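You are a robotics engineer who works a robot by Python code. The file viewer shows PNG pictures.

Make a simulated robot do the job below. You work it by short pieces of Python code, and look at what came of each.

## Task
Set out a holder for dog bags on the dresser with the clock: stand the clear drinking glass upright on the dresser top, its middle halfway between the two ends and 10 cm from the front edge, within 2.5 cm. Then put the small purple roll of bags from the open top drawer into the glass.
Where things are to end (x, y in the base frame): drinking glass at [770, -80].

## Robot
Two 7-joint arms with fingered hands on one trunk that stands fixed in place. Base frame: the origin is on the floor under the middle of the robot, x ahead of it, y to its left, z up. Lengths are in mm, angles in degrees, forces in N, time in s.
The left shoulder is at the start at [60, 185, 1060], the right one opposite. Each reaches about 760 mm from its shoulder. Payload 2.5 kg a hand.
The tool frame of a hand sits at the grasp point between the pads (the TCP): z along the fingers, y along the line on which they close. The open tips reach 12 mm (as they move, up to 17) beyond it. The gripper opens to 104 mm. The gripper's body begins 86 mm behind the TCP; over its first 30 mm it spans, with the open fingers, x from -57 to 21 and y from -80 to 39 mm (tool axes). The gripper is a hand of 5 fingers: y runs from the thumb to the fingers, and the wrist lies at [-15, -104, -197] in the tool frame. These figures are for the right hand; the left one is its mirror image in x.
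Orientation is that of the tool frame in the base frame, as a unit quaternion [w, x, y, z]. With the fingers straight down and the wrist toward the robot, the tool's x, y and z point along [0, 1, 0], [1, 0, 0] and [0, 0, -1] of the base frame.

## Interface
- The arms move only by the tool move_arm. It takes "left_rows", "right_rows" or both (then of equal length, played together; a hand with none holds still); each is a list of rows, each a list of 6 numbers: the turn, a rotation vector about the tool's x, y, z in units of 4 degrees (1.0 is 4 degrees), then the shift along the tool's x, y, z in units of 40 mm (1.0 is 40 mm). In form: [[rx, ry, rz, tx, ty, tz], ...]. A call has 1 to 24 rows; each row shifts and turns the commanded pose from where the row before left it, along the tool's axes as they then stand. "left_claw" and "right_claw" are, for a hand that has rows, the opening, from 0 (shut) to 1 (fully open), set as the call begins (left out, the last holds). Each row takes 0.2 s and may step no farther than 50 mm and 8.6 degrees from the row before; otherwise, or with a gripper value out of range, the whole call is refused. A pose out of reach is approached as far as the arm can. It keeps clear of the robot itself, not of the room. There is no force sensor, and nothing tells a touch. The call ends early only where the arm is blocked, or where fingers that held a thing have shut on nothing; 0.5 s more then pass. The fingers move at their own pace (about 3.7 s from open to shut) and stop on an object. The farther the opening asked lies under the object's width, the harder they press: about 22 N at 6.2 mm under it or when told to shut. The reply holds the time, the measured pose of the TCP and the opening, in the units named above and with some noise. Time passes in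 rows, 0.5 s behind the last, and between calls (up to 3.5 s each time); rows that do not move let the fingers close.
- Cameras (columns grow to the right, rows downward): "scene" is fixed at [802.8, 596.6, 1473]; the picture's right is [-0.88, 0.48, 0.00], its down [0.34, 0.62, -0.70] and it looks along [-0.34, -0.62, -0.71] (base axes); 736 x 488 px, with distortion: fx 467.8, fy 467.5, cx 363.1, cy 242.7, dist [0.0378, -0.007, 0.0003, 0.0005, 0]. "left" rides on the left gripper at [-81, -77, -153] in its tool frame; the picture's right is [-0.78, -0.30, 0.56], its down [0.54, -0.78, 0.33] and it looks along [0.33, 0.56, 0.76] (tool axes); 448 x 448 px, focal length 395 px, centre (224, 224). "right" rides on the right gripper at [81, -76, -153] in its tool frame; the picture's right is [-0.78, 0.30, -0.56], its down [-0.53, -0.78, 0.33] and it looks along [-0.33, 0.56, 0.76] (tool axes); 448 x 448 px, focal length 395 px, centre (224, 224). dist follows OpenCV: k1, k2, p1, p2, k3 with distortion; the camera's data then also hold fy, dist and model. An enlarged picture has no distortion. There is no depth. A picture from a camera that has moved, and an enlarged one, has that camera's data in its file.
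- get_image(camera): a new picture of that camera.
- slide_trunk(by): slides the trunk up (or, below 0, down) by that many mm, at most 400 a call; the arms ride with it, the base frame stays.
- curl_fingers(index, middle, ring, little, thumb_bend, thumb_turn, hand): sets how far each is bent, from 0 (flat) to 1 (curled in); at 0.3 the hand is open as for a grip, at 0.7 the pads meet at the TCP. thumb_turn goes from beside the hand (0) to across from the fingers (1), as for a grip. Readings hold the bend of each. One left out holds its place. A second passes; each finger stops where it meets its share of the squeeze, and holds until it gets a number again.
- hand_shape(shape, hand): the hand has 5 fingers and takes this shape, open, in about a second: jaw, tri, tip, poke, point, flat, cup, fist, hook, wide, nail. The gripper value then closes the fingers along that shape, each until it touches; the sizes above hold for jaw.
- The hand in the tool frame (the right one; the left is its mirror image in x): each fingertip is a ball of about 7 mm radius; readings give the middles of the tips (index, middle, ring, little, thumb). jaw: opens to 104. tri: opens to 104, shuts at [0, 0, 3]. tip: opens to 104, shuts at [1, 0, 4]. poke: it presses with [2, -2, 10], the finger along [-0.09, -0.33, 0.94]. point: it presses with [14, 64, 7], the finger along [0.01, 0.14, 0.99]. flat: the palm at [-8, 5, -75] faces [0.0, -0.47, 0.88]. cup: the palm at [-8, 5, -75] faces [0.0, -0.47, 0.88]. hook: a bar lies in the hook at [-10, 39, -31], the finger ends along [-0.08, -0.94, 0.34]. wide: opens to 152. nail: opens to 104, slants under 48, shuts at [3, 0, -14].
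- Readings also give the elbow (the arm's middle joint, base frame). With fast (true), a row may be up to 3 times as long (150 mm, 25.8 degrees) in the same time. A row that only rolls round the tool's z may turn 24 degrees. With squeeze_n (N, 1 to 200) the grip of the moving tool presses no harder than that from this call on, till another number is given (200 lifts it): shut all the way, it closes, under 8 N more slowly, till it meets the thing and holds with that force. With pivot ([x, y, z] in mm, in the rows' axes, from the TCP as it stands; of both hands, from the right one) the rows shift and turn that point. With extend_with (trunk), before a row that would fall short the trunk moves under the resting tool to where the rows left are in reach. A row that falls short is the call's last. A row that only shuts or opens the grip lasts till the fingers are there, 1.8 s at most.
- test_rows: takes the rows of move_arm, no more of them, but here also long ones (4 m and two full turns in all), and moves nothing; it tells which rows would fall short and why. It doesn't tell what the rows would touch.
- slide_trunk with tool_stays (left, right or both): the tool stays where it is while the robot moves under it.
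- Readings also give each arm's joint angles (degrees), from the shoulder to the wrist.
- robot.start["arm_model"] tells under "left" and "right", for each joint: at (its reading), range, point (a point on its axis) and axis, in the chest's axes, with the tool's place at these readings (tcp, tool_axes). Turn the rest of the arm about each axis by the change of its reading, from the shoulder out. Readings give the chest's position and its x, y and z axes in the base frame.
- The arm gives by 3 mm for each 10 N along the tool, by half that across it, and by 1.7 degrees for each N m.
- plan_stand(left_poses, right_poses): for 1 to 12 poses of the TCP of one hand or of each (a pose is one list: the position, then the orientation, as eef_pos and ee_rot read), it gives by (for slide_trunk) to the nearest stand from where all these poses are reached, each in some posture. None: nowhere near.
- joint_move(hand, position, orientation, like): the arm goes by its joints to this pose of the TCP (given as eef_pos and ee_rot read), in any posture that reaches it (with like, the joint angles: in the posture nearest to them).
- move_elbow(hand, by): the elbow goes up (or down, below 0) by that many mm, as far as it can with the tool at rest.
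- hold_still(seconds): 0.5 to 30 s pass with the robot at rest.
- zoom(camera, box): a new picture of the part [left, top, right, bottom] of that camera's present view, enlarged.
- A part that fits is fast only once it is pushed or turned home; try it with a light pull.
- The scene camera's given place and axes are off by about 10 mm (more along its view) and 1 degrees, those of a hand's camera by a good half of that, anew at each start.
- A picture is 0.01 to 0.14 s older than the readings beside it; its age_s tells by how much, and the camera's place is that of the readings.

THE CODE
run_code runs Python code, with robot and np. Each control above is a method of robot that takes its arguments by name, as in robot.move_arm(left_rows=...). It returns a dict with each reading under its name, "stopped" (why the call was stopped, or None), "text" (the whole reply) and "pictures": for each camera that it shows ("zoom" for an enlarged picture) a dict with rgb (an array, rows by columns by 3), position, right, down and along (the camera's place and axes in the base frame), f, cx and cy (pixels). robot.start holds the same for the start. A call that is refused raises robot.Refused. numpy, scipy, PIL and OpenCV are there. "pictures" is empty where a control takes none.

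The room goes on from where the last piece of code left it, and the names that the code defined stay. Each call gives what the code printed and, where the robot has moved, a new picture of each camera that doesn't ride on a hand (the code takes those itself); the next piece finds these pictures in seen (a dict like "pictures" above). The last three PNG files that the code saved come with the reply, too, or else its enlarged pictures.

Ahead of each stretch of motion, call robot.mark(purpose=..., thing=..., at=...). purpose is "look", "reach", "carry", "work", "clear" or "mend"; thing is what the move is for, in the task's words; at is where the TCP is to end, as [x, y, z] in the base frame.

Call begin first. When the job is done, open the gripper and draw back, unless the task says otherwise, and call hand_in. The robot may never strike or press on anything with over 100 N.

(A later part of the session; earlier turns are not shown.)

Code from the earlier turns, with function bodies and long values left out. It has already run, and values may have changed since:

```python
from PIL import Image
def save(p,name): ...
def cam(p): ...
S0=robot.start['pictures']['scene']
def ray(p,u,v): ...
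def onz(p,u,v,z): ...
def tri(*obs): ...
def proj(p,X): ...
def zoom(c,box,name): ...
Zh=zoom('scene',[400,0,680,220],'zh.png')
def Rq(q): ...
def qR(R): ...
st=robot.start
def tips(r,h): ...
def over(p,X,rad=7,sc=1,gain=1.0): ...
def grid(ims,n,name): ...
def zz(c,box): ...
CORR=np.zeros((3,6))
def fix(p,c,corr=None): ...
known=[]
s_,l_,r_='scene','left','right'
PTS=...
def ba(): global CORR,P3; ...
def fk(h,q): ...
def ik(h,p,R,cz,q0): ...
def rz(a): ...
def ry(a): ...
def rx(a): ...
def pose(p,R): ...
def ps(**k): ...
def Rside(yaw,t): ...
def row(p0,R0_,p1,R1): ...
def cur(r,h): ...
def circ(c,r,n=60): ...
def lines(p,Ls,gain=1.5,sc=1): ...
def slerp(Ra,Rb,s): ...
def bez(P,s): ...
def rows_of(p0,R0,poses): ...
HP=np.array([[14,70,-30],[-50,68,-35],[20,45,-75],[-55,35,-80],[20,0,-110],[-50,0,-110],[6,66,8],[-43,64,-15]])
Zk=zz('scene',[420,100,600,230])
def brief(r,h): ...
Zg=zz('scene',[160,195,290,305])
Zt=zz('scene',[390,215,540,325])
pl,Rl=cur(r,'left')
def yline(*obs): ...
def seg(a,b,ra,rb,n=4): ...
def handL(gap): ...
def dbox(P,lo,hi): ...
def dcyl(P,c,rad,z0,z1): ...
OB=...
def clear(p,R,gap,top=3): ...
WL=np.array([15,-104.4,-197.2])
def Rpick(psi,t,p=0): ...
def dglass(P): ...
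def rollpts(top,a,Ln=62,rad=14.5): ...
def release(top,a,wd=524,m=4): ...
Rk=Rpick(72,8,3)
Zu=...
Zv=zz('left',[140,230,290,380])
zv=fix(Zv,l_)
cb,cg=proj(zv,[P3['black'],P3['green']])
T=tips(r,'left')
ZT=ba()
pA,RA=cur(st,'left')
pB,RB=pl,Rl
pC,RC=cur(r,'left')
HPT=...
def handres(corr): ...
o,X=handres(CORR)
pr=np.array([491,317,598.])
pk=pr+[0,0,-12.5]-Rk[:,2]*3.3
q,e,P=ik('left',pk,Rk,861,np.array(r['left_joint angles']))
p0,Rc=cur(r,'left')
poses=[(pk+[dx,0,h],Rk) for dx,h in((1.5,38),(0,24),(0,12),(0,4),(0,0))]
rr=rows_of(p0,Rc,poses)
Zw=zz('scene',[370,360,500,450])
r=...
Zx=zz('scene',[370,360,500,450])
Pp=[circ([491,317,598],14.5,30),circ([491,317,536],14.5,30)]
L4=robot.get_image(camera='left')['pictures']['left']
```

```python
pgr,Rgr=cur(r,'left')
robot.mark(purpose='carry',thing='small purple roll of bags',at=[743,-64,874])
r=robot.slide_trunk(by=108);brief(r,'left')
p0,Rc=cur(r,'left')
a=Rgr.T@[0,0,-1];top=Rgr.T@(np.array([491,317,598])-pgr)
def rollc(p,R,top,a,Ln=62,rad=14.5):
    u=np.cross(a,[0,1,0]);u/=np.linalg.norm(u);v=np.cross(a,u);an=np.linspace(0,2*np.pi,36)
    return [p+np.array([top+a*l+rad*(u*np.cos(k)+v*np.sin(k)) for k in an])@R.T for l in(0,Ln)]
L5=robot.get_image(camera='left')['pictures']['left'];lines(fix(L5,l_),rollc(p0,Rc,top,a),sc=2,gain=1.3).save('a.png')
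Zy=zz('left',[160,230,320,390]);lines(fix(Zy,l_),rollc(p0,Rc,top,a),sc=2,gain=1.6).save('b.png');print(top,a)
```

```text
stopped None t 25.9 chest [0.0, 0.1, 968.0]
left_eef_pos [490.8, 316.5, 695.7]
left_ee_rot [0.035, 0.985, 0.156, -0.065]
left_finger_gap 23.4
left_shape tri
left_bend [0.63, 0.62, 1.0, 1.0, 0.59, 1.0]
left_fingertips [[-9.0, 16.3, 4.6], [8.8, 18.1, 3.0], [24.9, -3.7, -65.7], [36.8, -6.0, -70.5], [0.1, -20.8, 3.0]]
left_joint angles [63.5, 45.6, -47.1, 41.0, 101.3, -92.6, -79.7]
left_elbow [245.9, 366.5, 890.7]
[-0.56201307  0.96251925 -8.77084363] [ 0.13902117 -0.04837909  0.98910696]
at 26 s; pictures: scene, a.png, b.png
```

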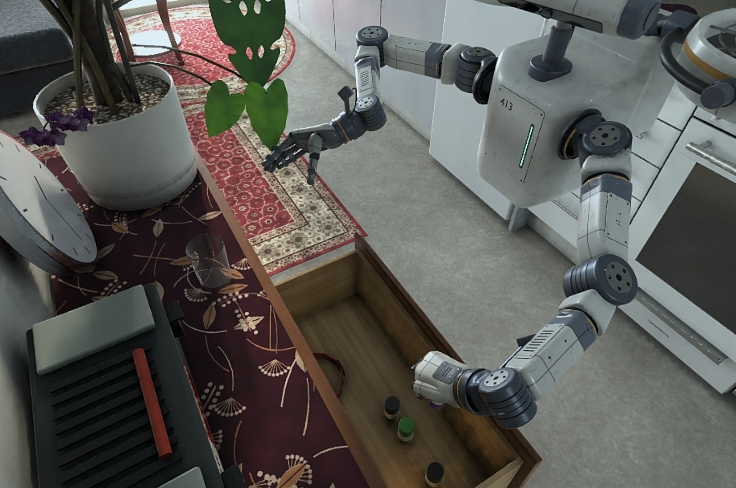

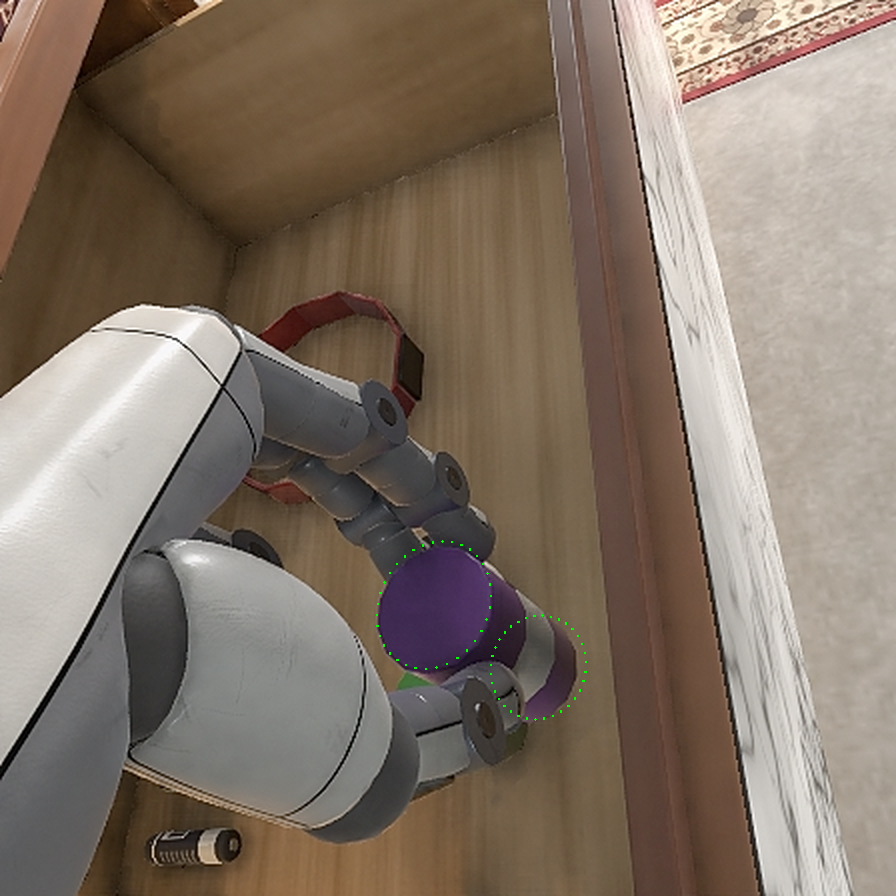

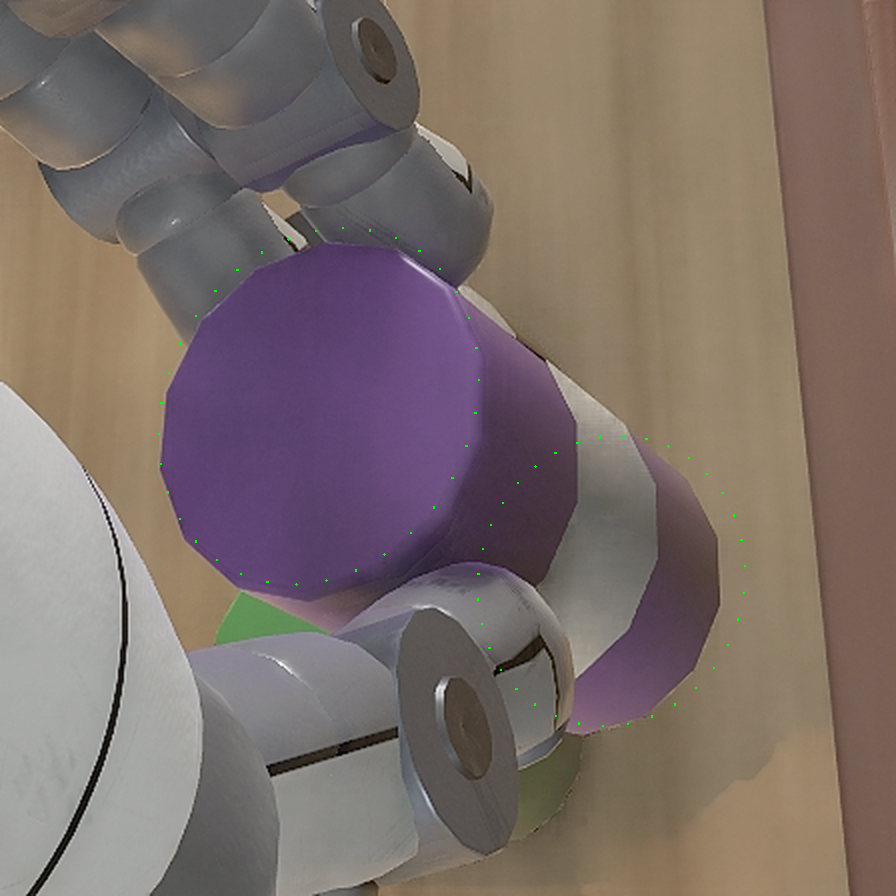

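```python
top=np.array([-1.,-0.4,-8.8]);a=np.array([.185,-.055,.98]);a/=np.linalg.norm(a)
lines(fix(Zy,l_),rollc(p0,Rc,top,a),sc=1,gain=1.6).save('b.png')
GC=np.array([762,-74.5])
pe,Re=release(top,a,524,4.5)
ppre=pe-Re@a*34+[0,0,18]
RP=rollpts(top,a)
B=[p0,[490,305,900],[600,60,960],ppre]
N=18;ss=np.cumsum(np.r_[.5,.8,np.ones(N-4),.8,.45]);ss/=ss[-1]
poses=[(bez(B,s),slerp(Rc,Re,(s-.03)/.9)) for s in ss]
q=np.array(r['left_joint angles']);pR,RR=cur(r,'right');RH=pR+np.vstack([HP,[[0,-60,0],[10,-45,-60],[86,-86,-165],[-15,-104,-197]]])@RR.T
Hs=np.vstack(list(handL(26).values()))
for p,R in poses+[(pe,Re)]:
    q,e,P=ik('left',p,R,968,q);Q=p+RP@R.T;HQ=p+Hs[:,:3]@R.T
    print(p.round(),q.round(),round(e,1),round(np.linalg.norm(p+R@WL-[60,185,968])),clear(p,R,26,1),'roll',round(min(f(Q).min() for f in OB.values())),round(dglass(Q).min()),'rh',round(np.linalg.norm(HQ[:,None]-RH[None],axis=2).min()))
rr=rows_of(p0,Rc,poses);print(robot.test_rows(left_rows=rr+[row(ppre,Re,pe,Re)])['text'])
```

```text
TCP [744.1 -65.6 873.5] tilt 35.0 com [753. -74. 855.] low 821.0 wrist [552.   5. 964.] cam [ 593.  -83. 1011.] [  3. -21. -40.] -0.0
[491. 315. 714.] [ 65.  47. -47.  43. 101. -94. -77.] 0.0 507 [(25.6, 'thumb', 'wall')] roll 22 433 rh 437
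[493. 310. 741.] [ 64.  50. -45.  50. 104. -93. -69.] 0.0 498 [(29.4, 'thumb', 'panel')] roll 25 427 rh 429
[497. 299. 773.] [ 64.  53. -43.  56. 106. -90. -60.] 0.0 487 [(48.6, 'thumb', 'panel')] roll 36 413 rh 417
[503. 285. 801.] [ 64.  54. -41.  62. 108. -86. -50.] 0.0 475 [(73.6, 'thumb', 'panel')] roll 48 394 rh 404
[511. 267. 826.] [ 64.  56. -40.  68. 108. -82. -41.] 0.0 462 [(98.4, 'thumb', 'panel')] roll 70 371 rh 389
[521. 246. 849.] [ 65.  56. -39.  73. 107. -77. -31.] 0.0 450 [(121.9, 'thumb', 'panel')] roll 94 345 rh 371
[533. 222. 869.] [ 65.  55. -40.  78. 104. -71. -20.] 0.0 438 [(143.8, 'thumb', 'panel')] roll 118 316 rh 351
[547. 196. 886.] [ 67.  54. -41.  82.  99. -66.  -9.] 0.0 426 [(152.5, 'middle', 'dresser')] roll 124 284 rh 330
[562. 169. 900.] [ 68.  51. -42.  85.  92. -61.   3.] 0.0 417 [(155.9, 'middle', 'dresser')] roll 123 251 rh 310
[578. 141. 911.] [ 70.  48. -44.  87.  83. -58.  16.] 0.0 411 [(159.0, 'middle', 'dresser')] roll 122 218 rh 292
[596. 112. 920.] [ 72.  43. -46.  88.  73. -56.  29.] 0.0 409 [(161.4, 'middle', 'dresser')] roll 121 184 rh 274
[615.  83. 926.] [ 73.  37. -48.  87.  61. -55.  41.] 0.0 411 [(163.3, 'middle', 'dresser')] roll 120 150 rh 252
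[635.  54. 930.] [ 74.  31. -49.  85.  50. -56.  52.] 0.0 419 [(160.8, 'thumb', 'dresser')] roll 120 116 rh 234
[656.  26. 931.] [ 75.  24. -50.  80.  39. -56.  62.] 0.0 432 [(151.8, 'middle', 'toolbox')] roll 120 85 rh 221
[678.  -1. 930.] [ 76.  16. -52.  73.  29. -56.  71.] 0.0 450 [(132.1, 'middle', 'toolbox')] roll 119 57 rh 215
[700. -25. 927.] [ 77.   8. -53.  63.  21. -55.  79.] 0.0 472 [(112.4, 'middle', 'toolbox')] roll 115 36 rh 205
[719. -44. 922.] [ 80.   1. -53.  52.  20. -50.  79.] 0.0 495 [(97.8, 'middle', 'toolbox')] roll 108 19 rh 205
[729. -53. 919.] [ 82.  -2. -53.  43.  20. -46.  78.] 0.0 507 [(89.9, 'middle', 'toolbox')] roll 106 19 rh 208
[744. -66. 874.] [ 81.  -9. -55.  28.  17. -35.  79.] 0.0 524 [(79.8, 'middle', 'toolbox')] roll 63 7 rh 184
max step 35.30563539451238 turn 6.338721754856874
every row is in reach
left fingertips at the last pose, as now bent (base frame): [[762.0, -68.0, 885.0], [761.0, -52.0, 875.0], [706.0, -14.0, 905.0], [701.0, -3.0, 899.0], [729.0, -74.0, 866.0]]
at 26 s; pictures: scene, b.png
```

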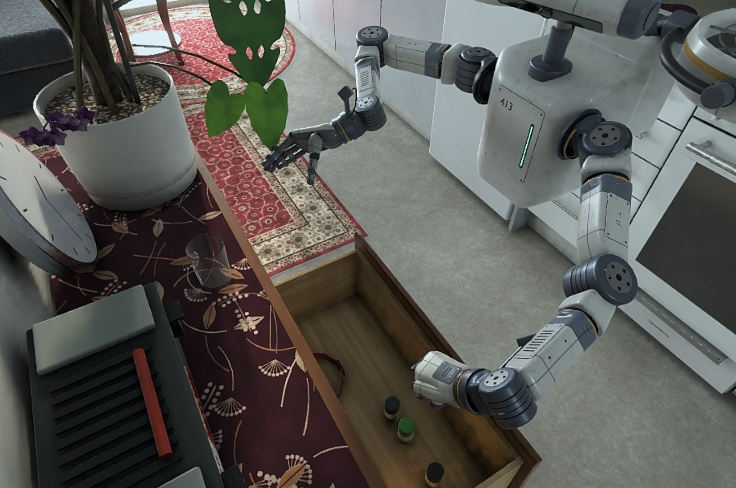

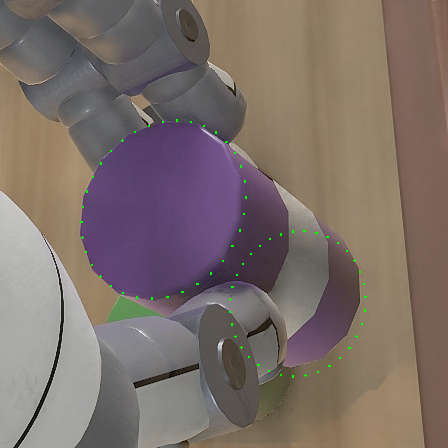

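```python
robot.mark(purpose='carry',thing='small purple roll of bags',at=[float(v) for v in pe])
r=robot.move_arm(left_rows=rr);brief(r,'left')
p0,Rc=cur(r,'left')
G=[circ([*GC,850],34),circ([*GC,756],29)]
L6=zz('left',[160,190,380,410]);lines(fix(L6,l_),G+rollc(p0,Rc,top,a),sc=2,gain=1.4).save('a.png')
Zz=zz('scene',[150,190,300,300]);lines(fix(Zz,s_),G+rollc(p0,Rc,top,a),sc=2).save('b.png')
R6=robot.get_image(camera='right')['pictures']['right'];lines(fix(R6,r_),G+rollc(p0,Rc,top,a),sc=2,gain=1.4).save('c.png')
```

```text
stopped None t 30.0 chest [0.0, 0.1, 968.5]
left_eef_pos [728.2, -53.8, 921.8]
left_ee_rot [0.386, 0.555, 0.735, -0.047]
left_finger_gap 23.4
left_shape tri
left_bend [0.63, 0.62, 1.0, 1.0, 0.59, 1.0]
left_fingertips [[-9.0, 16.3, 4.6], [8.8, 18.1, 3.0], [24.9, -3.7, -65.7], [36.8, -6.0, -70.5], [0.1, -20.8, 3.0]]
left_joint angles [82.6, -2.1, -54.9, 43.2, 20.9, -45.9, 79.1]
left_elbow [328.6, 160.1, 948.0]
left joints allow a turn about the tool's z of [30.0, -20.0]
at 30 s; pictures: scene, a.png, b.png, c.png
```

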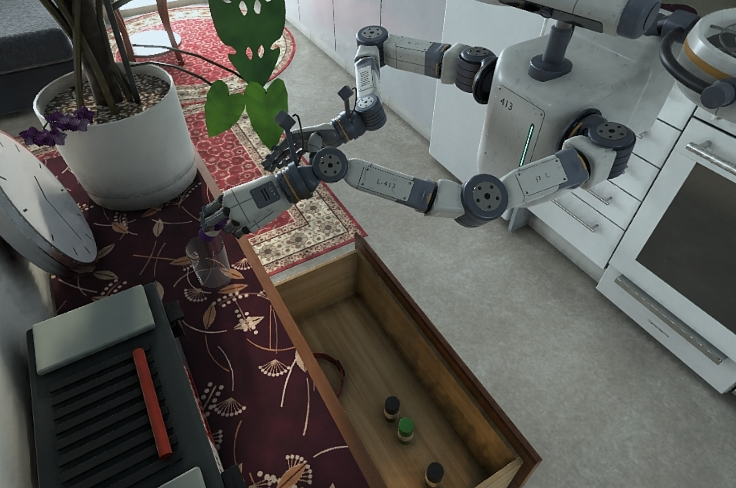

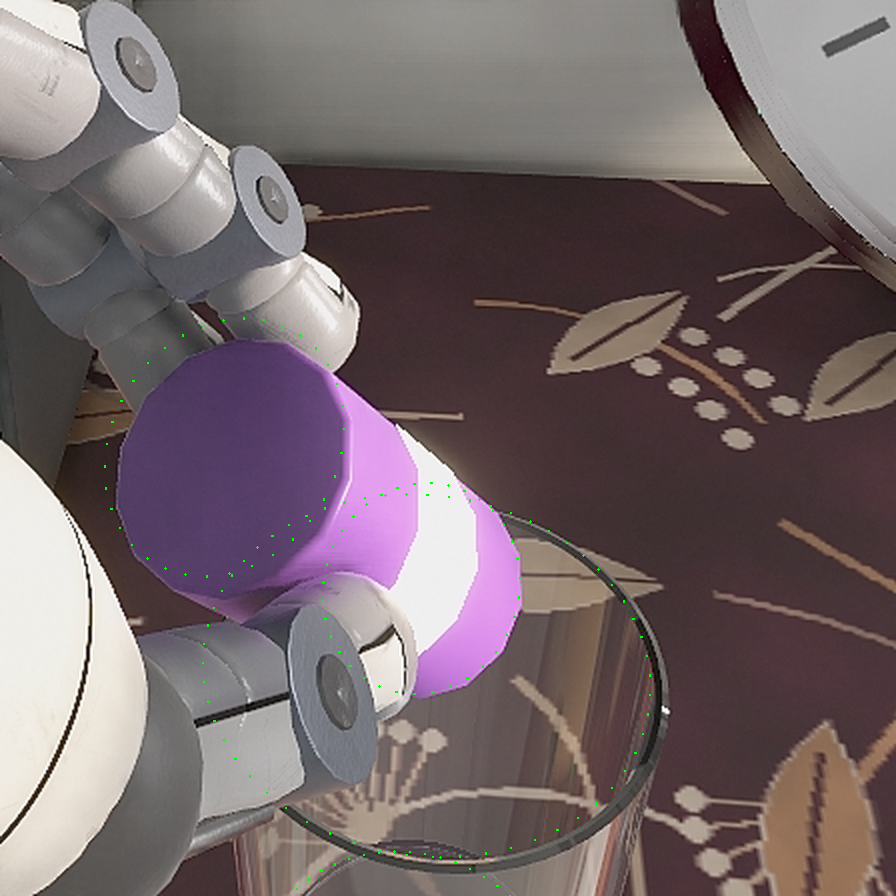

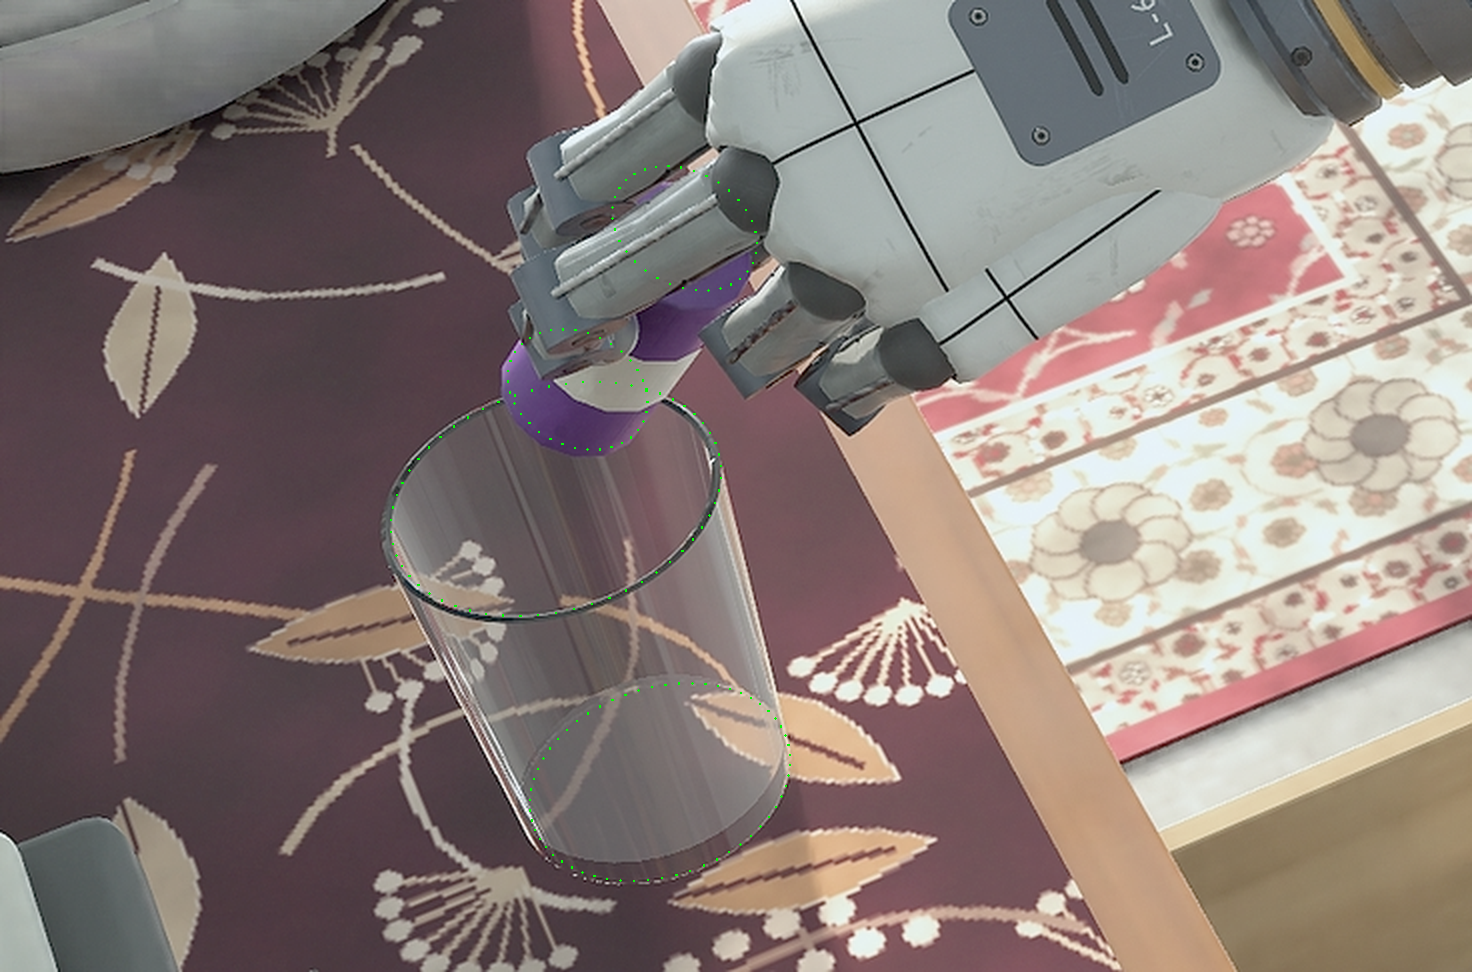

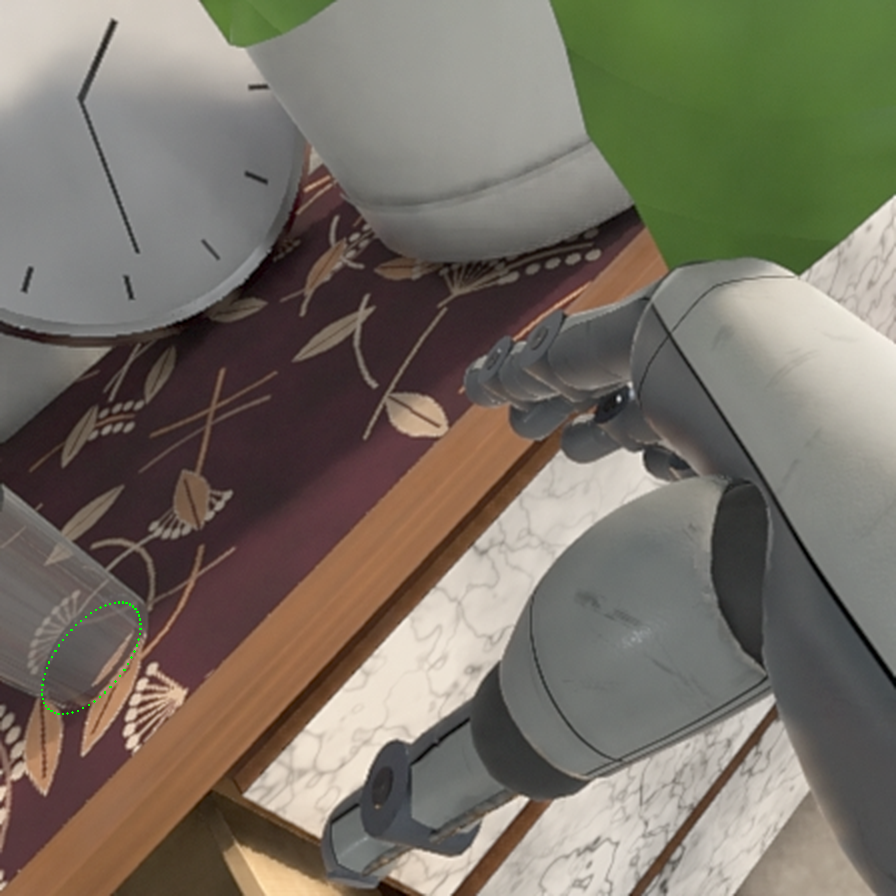

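```python
pe2=pe+[-0.5,-1.5,0]
poses=[(p0+(pe2-p0)*s,slerp(Rc,Re,s)) for s in(.2,.45,.7,.9,1)]
rr=rows_of(p0,Rc,poses);t=robot.test_rows(left_rows=rr)['text'];print(t)
if t.startswith('every'):
    r=robot.move_arm(left_rows=rr);brief(r,'left')
p0,Rc=cur(r,'left')
L7=zz('left',[160,190,380,410]);lines(fix(L7,l_),G,sc=2,gain=1.2).save('a.png')
Zz=zz('scene',[150,190,300,300]);lines(fix(Zz,s_),G,sc=2).save('b.png')
for g in(24,40,46):
    Hs=np.vstack(list(handL(g).values()));print(g,(dglass(p0+Hs[:,:3]@Rc.T)-Hs[:,3]).min())
```

```text
max step 13.100868894970297 turn 0.06175773754576054
every row is in reach
left fingertips at the last pose, as now bent (base frame): [[762.0, -69.0, 882.0], [762.0, -53.0, 872.0], [706.0, -14.0, 902.0], [701.0, -4.0, 897.0], [729.0, -75.0, 864.0]]
stopped None t 31.4 chest [0.0, -0.0, 968.2]
left_eef_pos [743.8, -65.7, 874.0]
left_ee_rot [0.387, 0.558, 0.732, -0.05]
left_finger_gap 23.4
left_shape tri
left_bend [0.63, 0.62, 1.0, 1.0, 0.59, 1.0]
left_fingertips [[-9.0, 16.3, 4.6], [8.8, 18.1, 3.0], [24.9, -3.7, -65.7], [36.8, -6.0, -70.5], [0.1, -20.8, 3.0]]
left_joint angles [84.5, -7.6, -68.8, 26.9, 27.9, -32.4, 84.4]
left_elbow [324.1, 130.6, 950.7]
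left joints allow a turn about the tool's z of [20.0, -10.0]
24 6.095408236959974
40 5.025537749497062
46 5.663267666697568
at 31 s; pictures: scene, a.png, b.png
```

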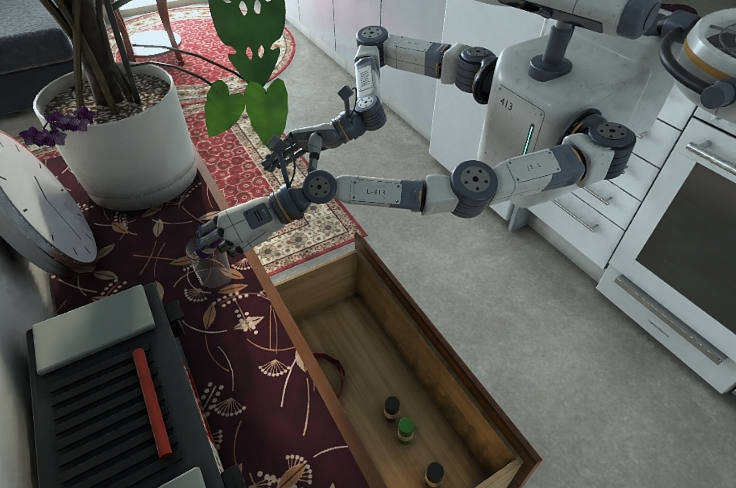

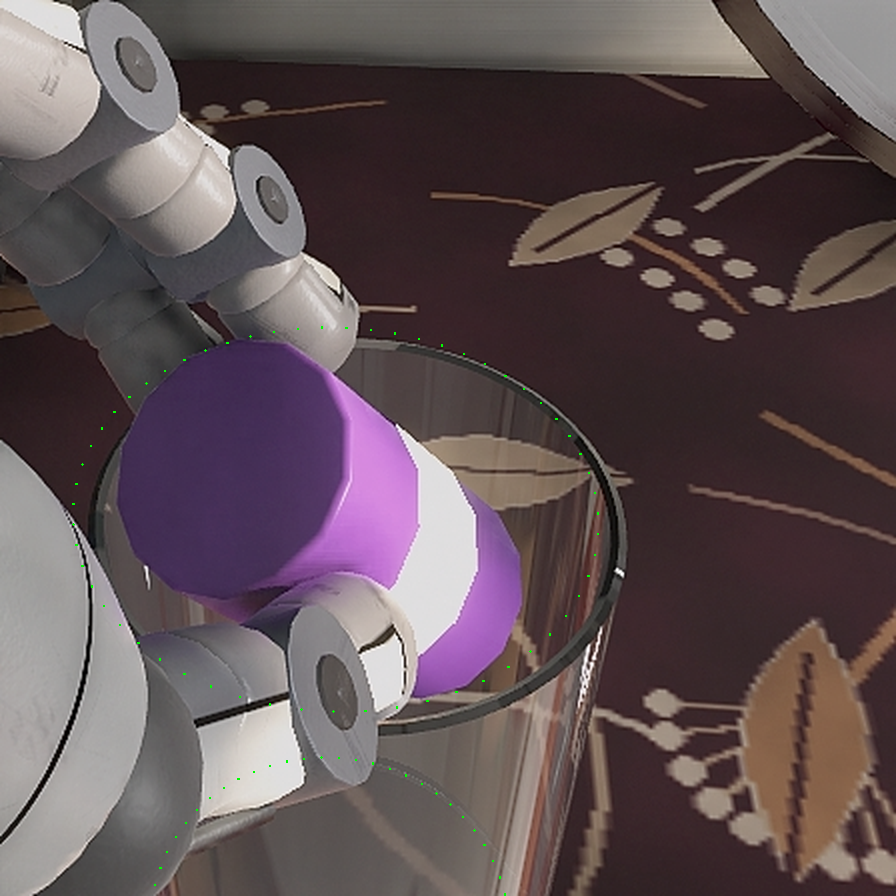

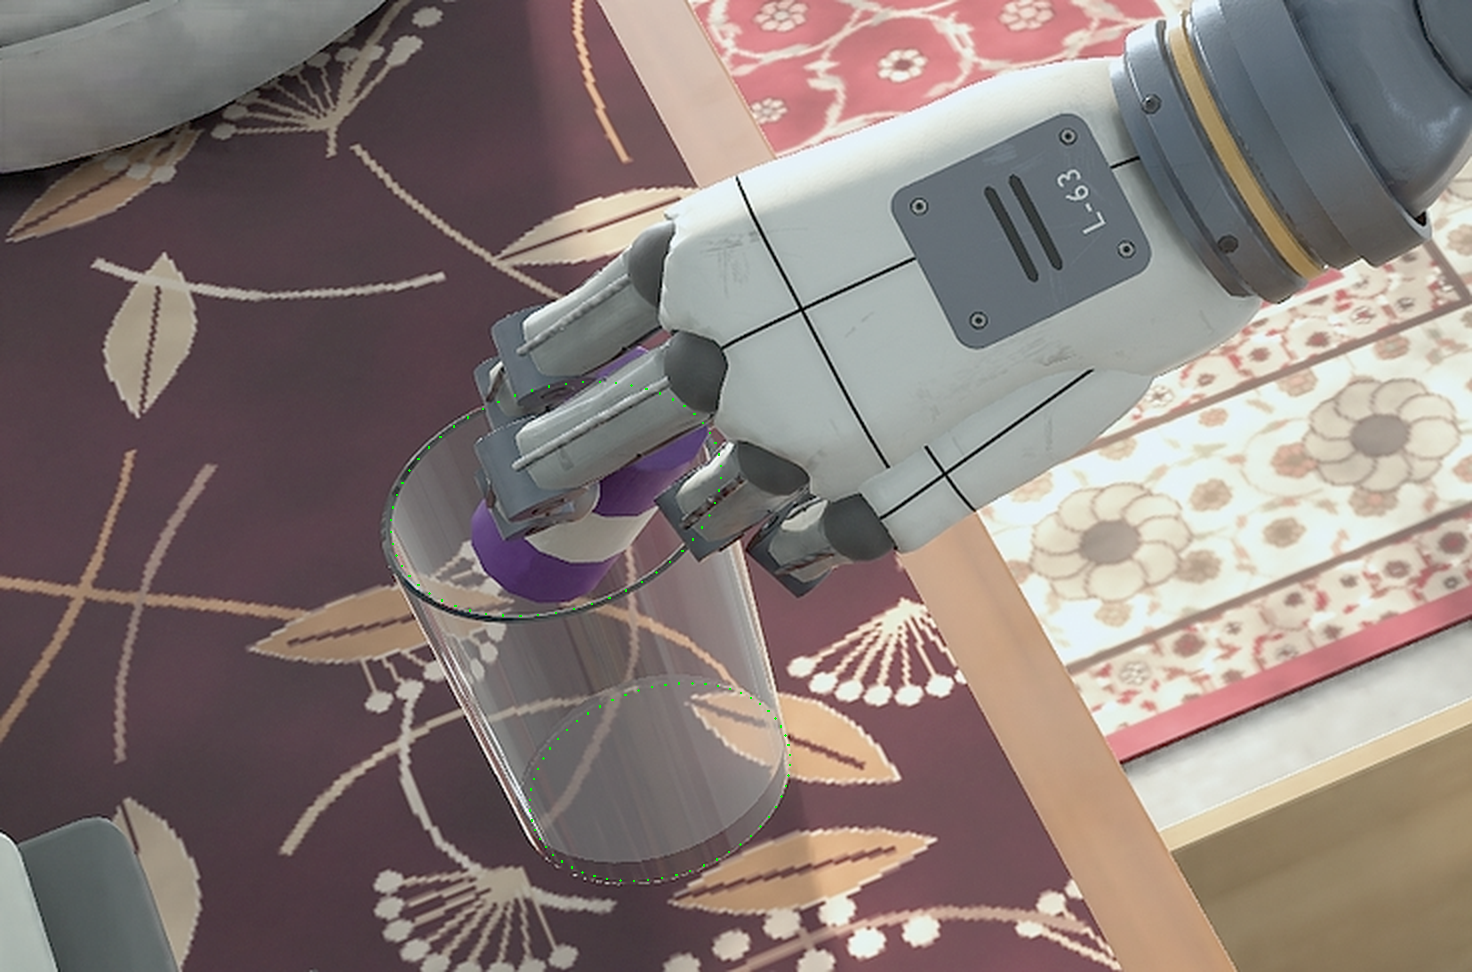

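```python
pend=np.array([590,40,950.])
robot.mark(purpose='clear',thing='small purple roll of bags',at=[float(v) for v in pend])
r=robot.move_arm(left_rows=[[0]*6],left_claw=0.42);brief(r,'left')
L8=zz('left',[140,200,388,448]);lines(fix(L8,l_),G,sc=2,gain=1.2).save('a.png')
Zz=zz('scene',[150,190,300,300]);lines(fix(Zz,s_),G,sc=2).save('b.png')
```

```text
stopped None t 32.9 chest [0.0, 0.1, 968.2]
left_eef_pos [743.9, -65.3, 874.5]
left_ee_rot [0.388, 0.558, 0.732, -0.049]
left_finger_gap 43.5
left_shape tri
left_bend [0.53, 0.53, 0.96, 0.96, 0.53, 1.0]
left_fingertips [[-9.5, 28.9, 3.6], [9.1, 29.4, 3.0], [25.3, -7.2, -56.4], [35.6, -7.8, -62.1], [-0.6, -29.8, 3.1]]
left_joint angles [84.5, -7.5, -68.8, 27.0, 27.8, -32.5, 84.5]
left_elbow [324.1, 130.6, 950.7]
left joints allow a turn about the tool's z of [20.0, -10.0]
at 33 s; pictures: scene, a.png, b.png
```

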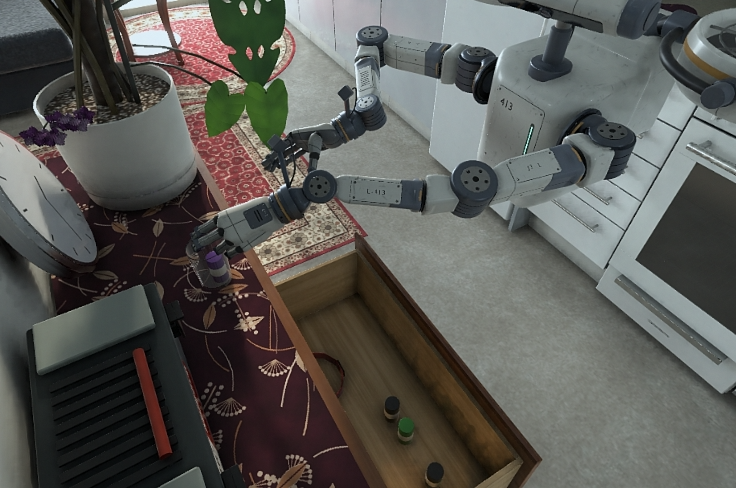

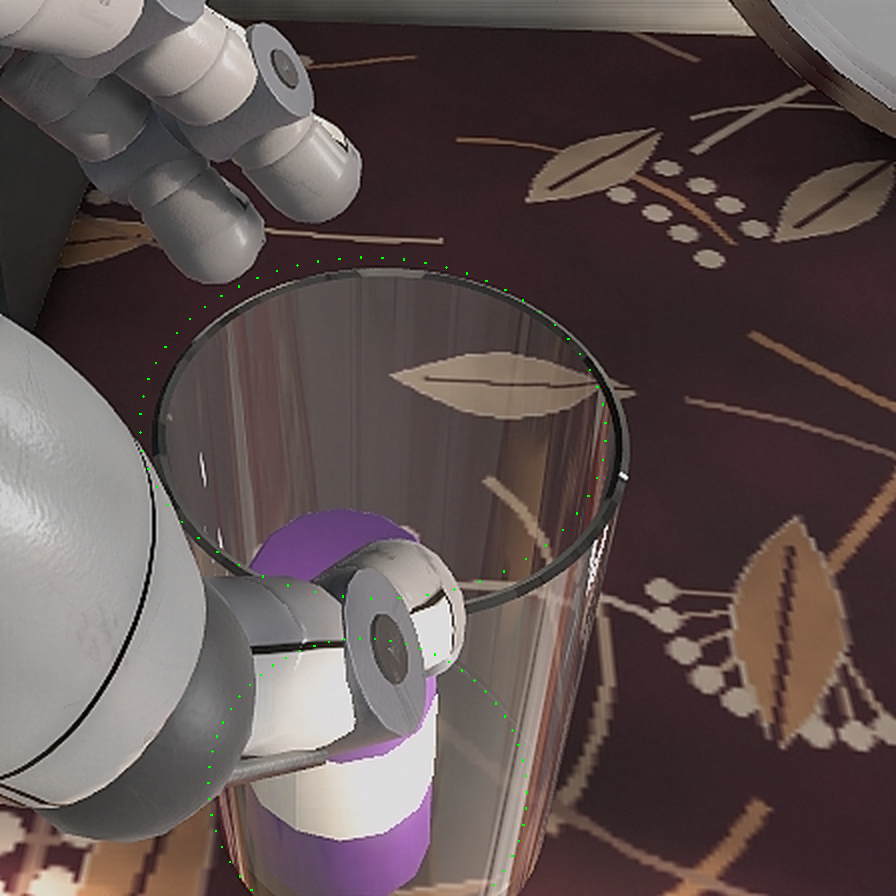

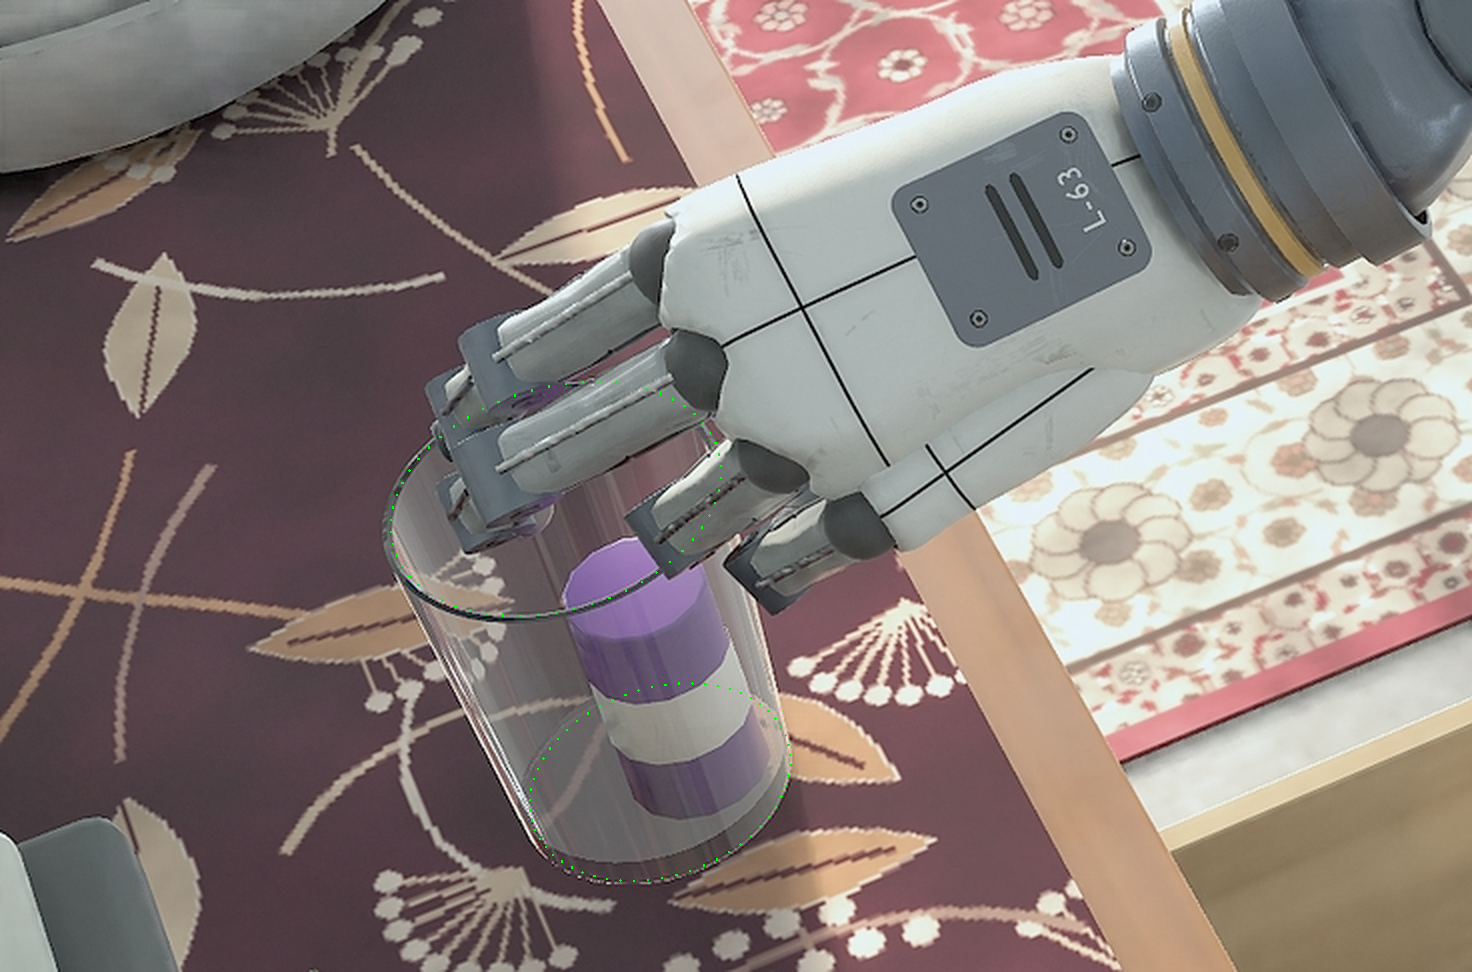

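```python
p0,Rc=cur(r,'left')
print([round(float((dglass(p0+H[:,:3]@Rc.T)-H[:,3]).min()),1) for H in [np.vstack(list(handL(g).values())) for g in(44,55,70,100)]])
poses=[(bez([p0,p0+[-30,15,65],pend],s),Rc) for s in(.12,.28,.44,.6,.75,.87,.96,1)]
rr=rows_of(p0,Rc,poses);t=robot.test_rows(left_rows=rr)['text'];print(t)
if t.startswith('every'):
    r=robot.move_arm(left_rows=rr,left_claw=1.0);brief(r,'left')
Zf=zz('scene',[150,200,290,305]);lines(fix(Zf,s_),G,sc=1).save('b.png')
Sf=robot.get_image(camera='scene')['pictures']['scene']
grid([Image.fromarray(S0['rgb']),Image.fromarray(Sf['rgb'])],1,'a.png')
```

```text
[5.6, 7.6, 12.3, 24.7]
max step 35.305164773549826 turn 0.0
every row is in reach
left fingertips at the last pose, as now bent (base frame): [[619.0, 41.0, 962.0], [617.0, 55.0, 952.0], [554.0, 84.0, 970.0], [550.0, 95.0, 967.0], [567.0, 26.0, 936.0]]
stopped None t 34.9 chest [-0.2, 0.0, 968.0]
left_eef_pos [591.4, 40.5, 949.3]
left_ee_rot [0.389, 0.557, 0.732, -0.048]
left_finger_gap 102.7
left_shape tri
left_bend [0.31, 0.3, 0.95, 0.96, 0.33, 0.97]
left_fingertips [[-8.6, 56.7, 2.7], [8.9, 58.1, 4.5], [25.3, -7.2, -56.4], [35.6, -7.8, -62.1], [-0.7, -60.0, 1.8]]
left_joint angles [85.1, 36.9, -69.2, 105.2, 32.1, -67.5, 100.9]
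left_elbow [287.6, 333.5, 954.6]
left joints allow a turn about the tool's z of [50.0, -130.0]
at 35 s; pictures: scene, b.png, a.png
```

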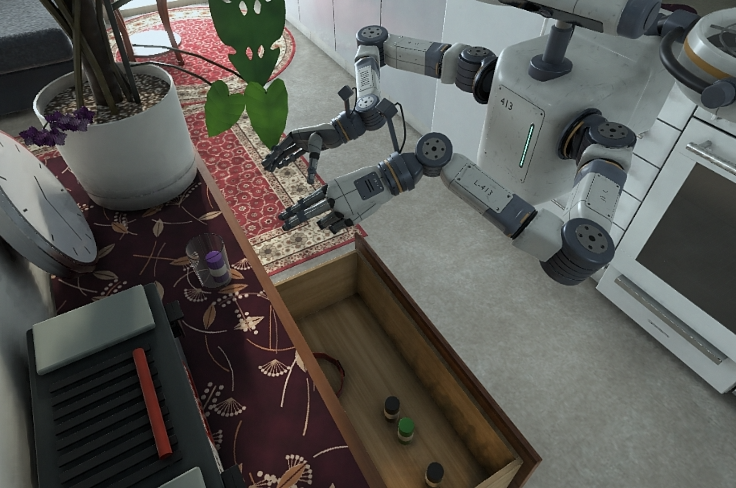

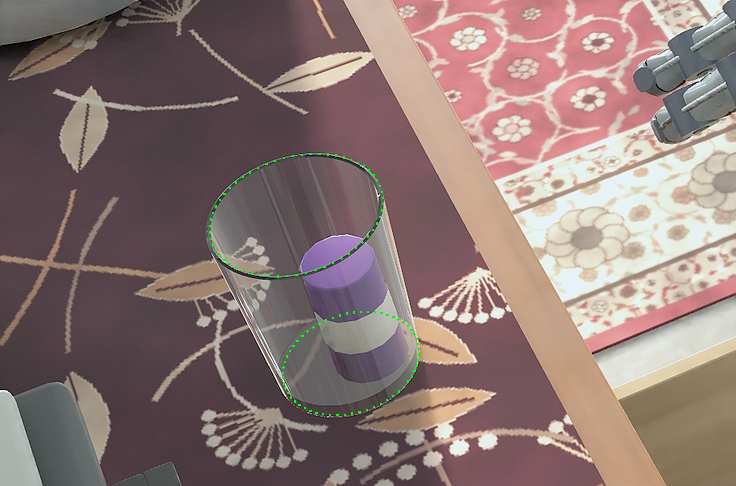

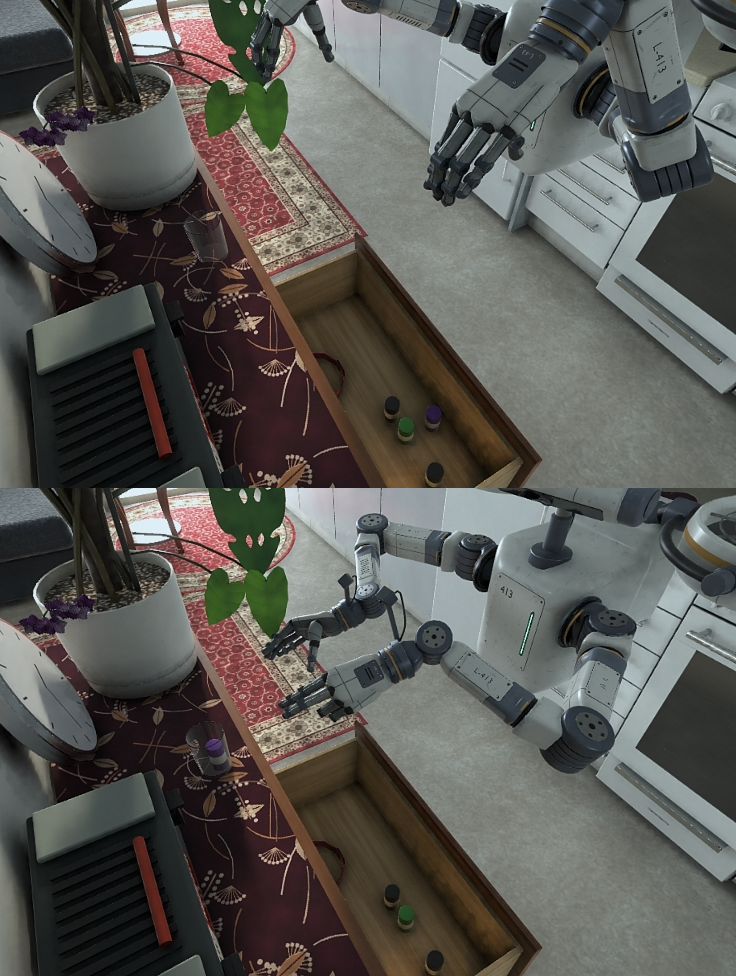

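Request:
hand_in()

```text
Handed in.
```

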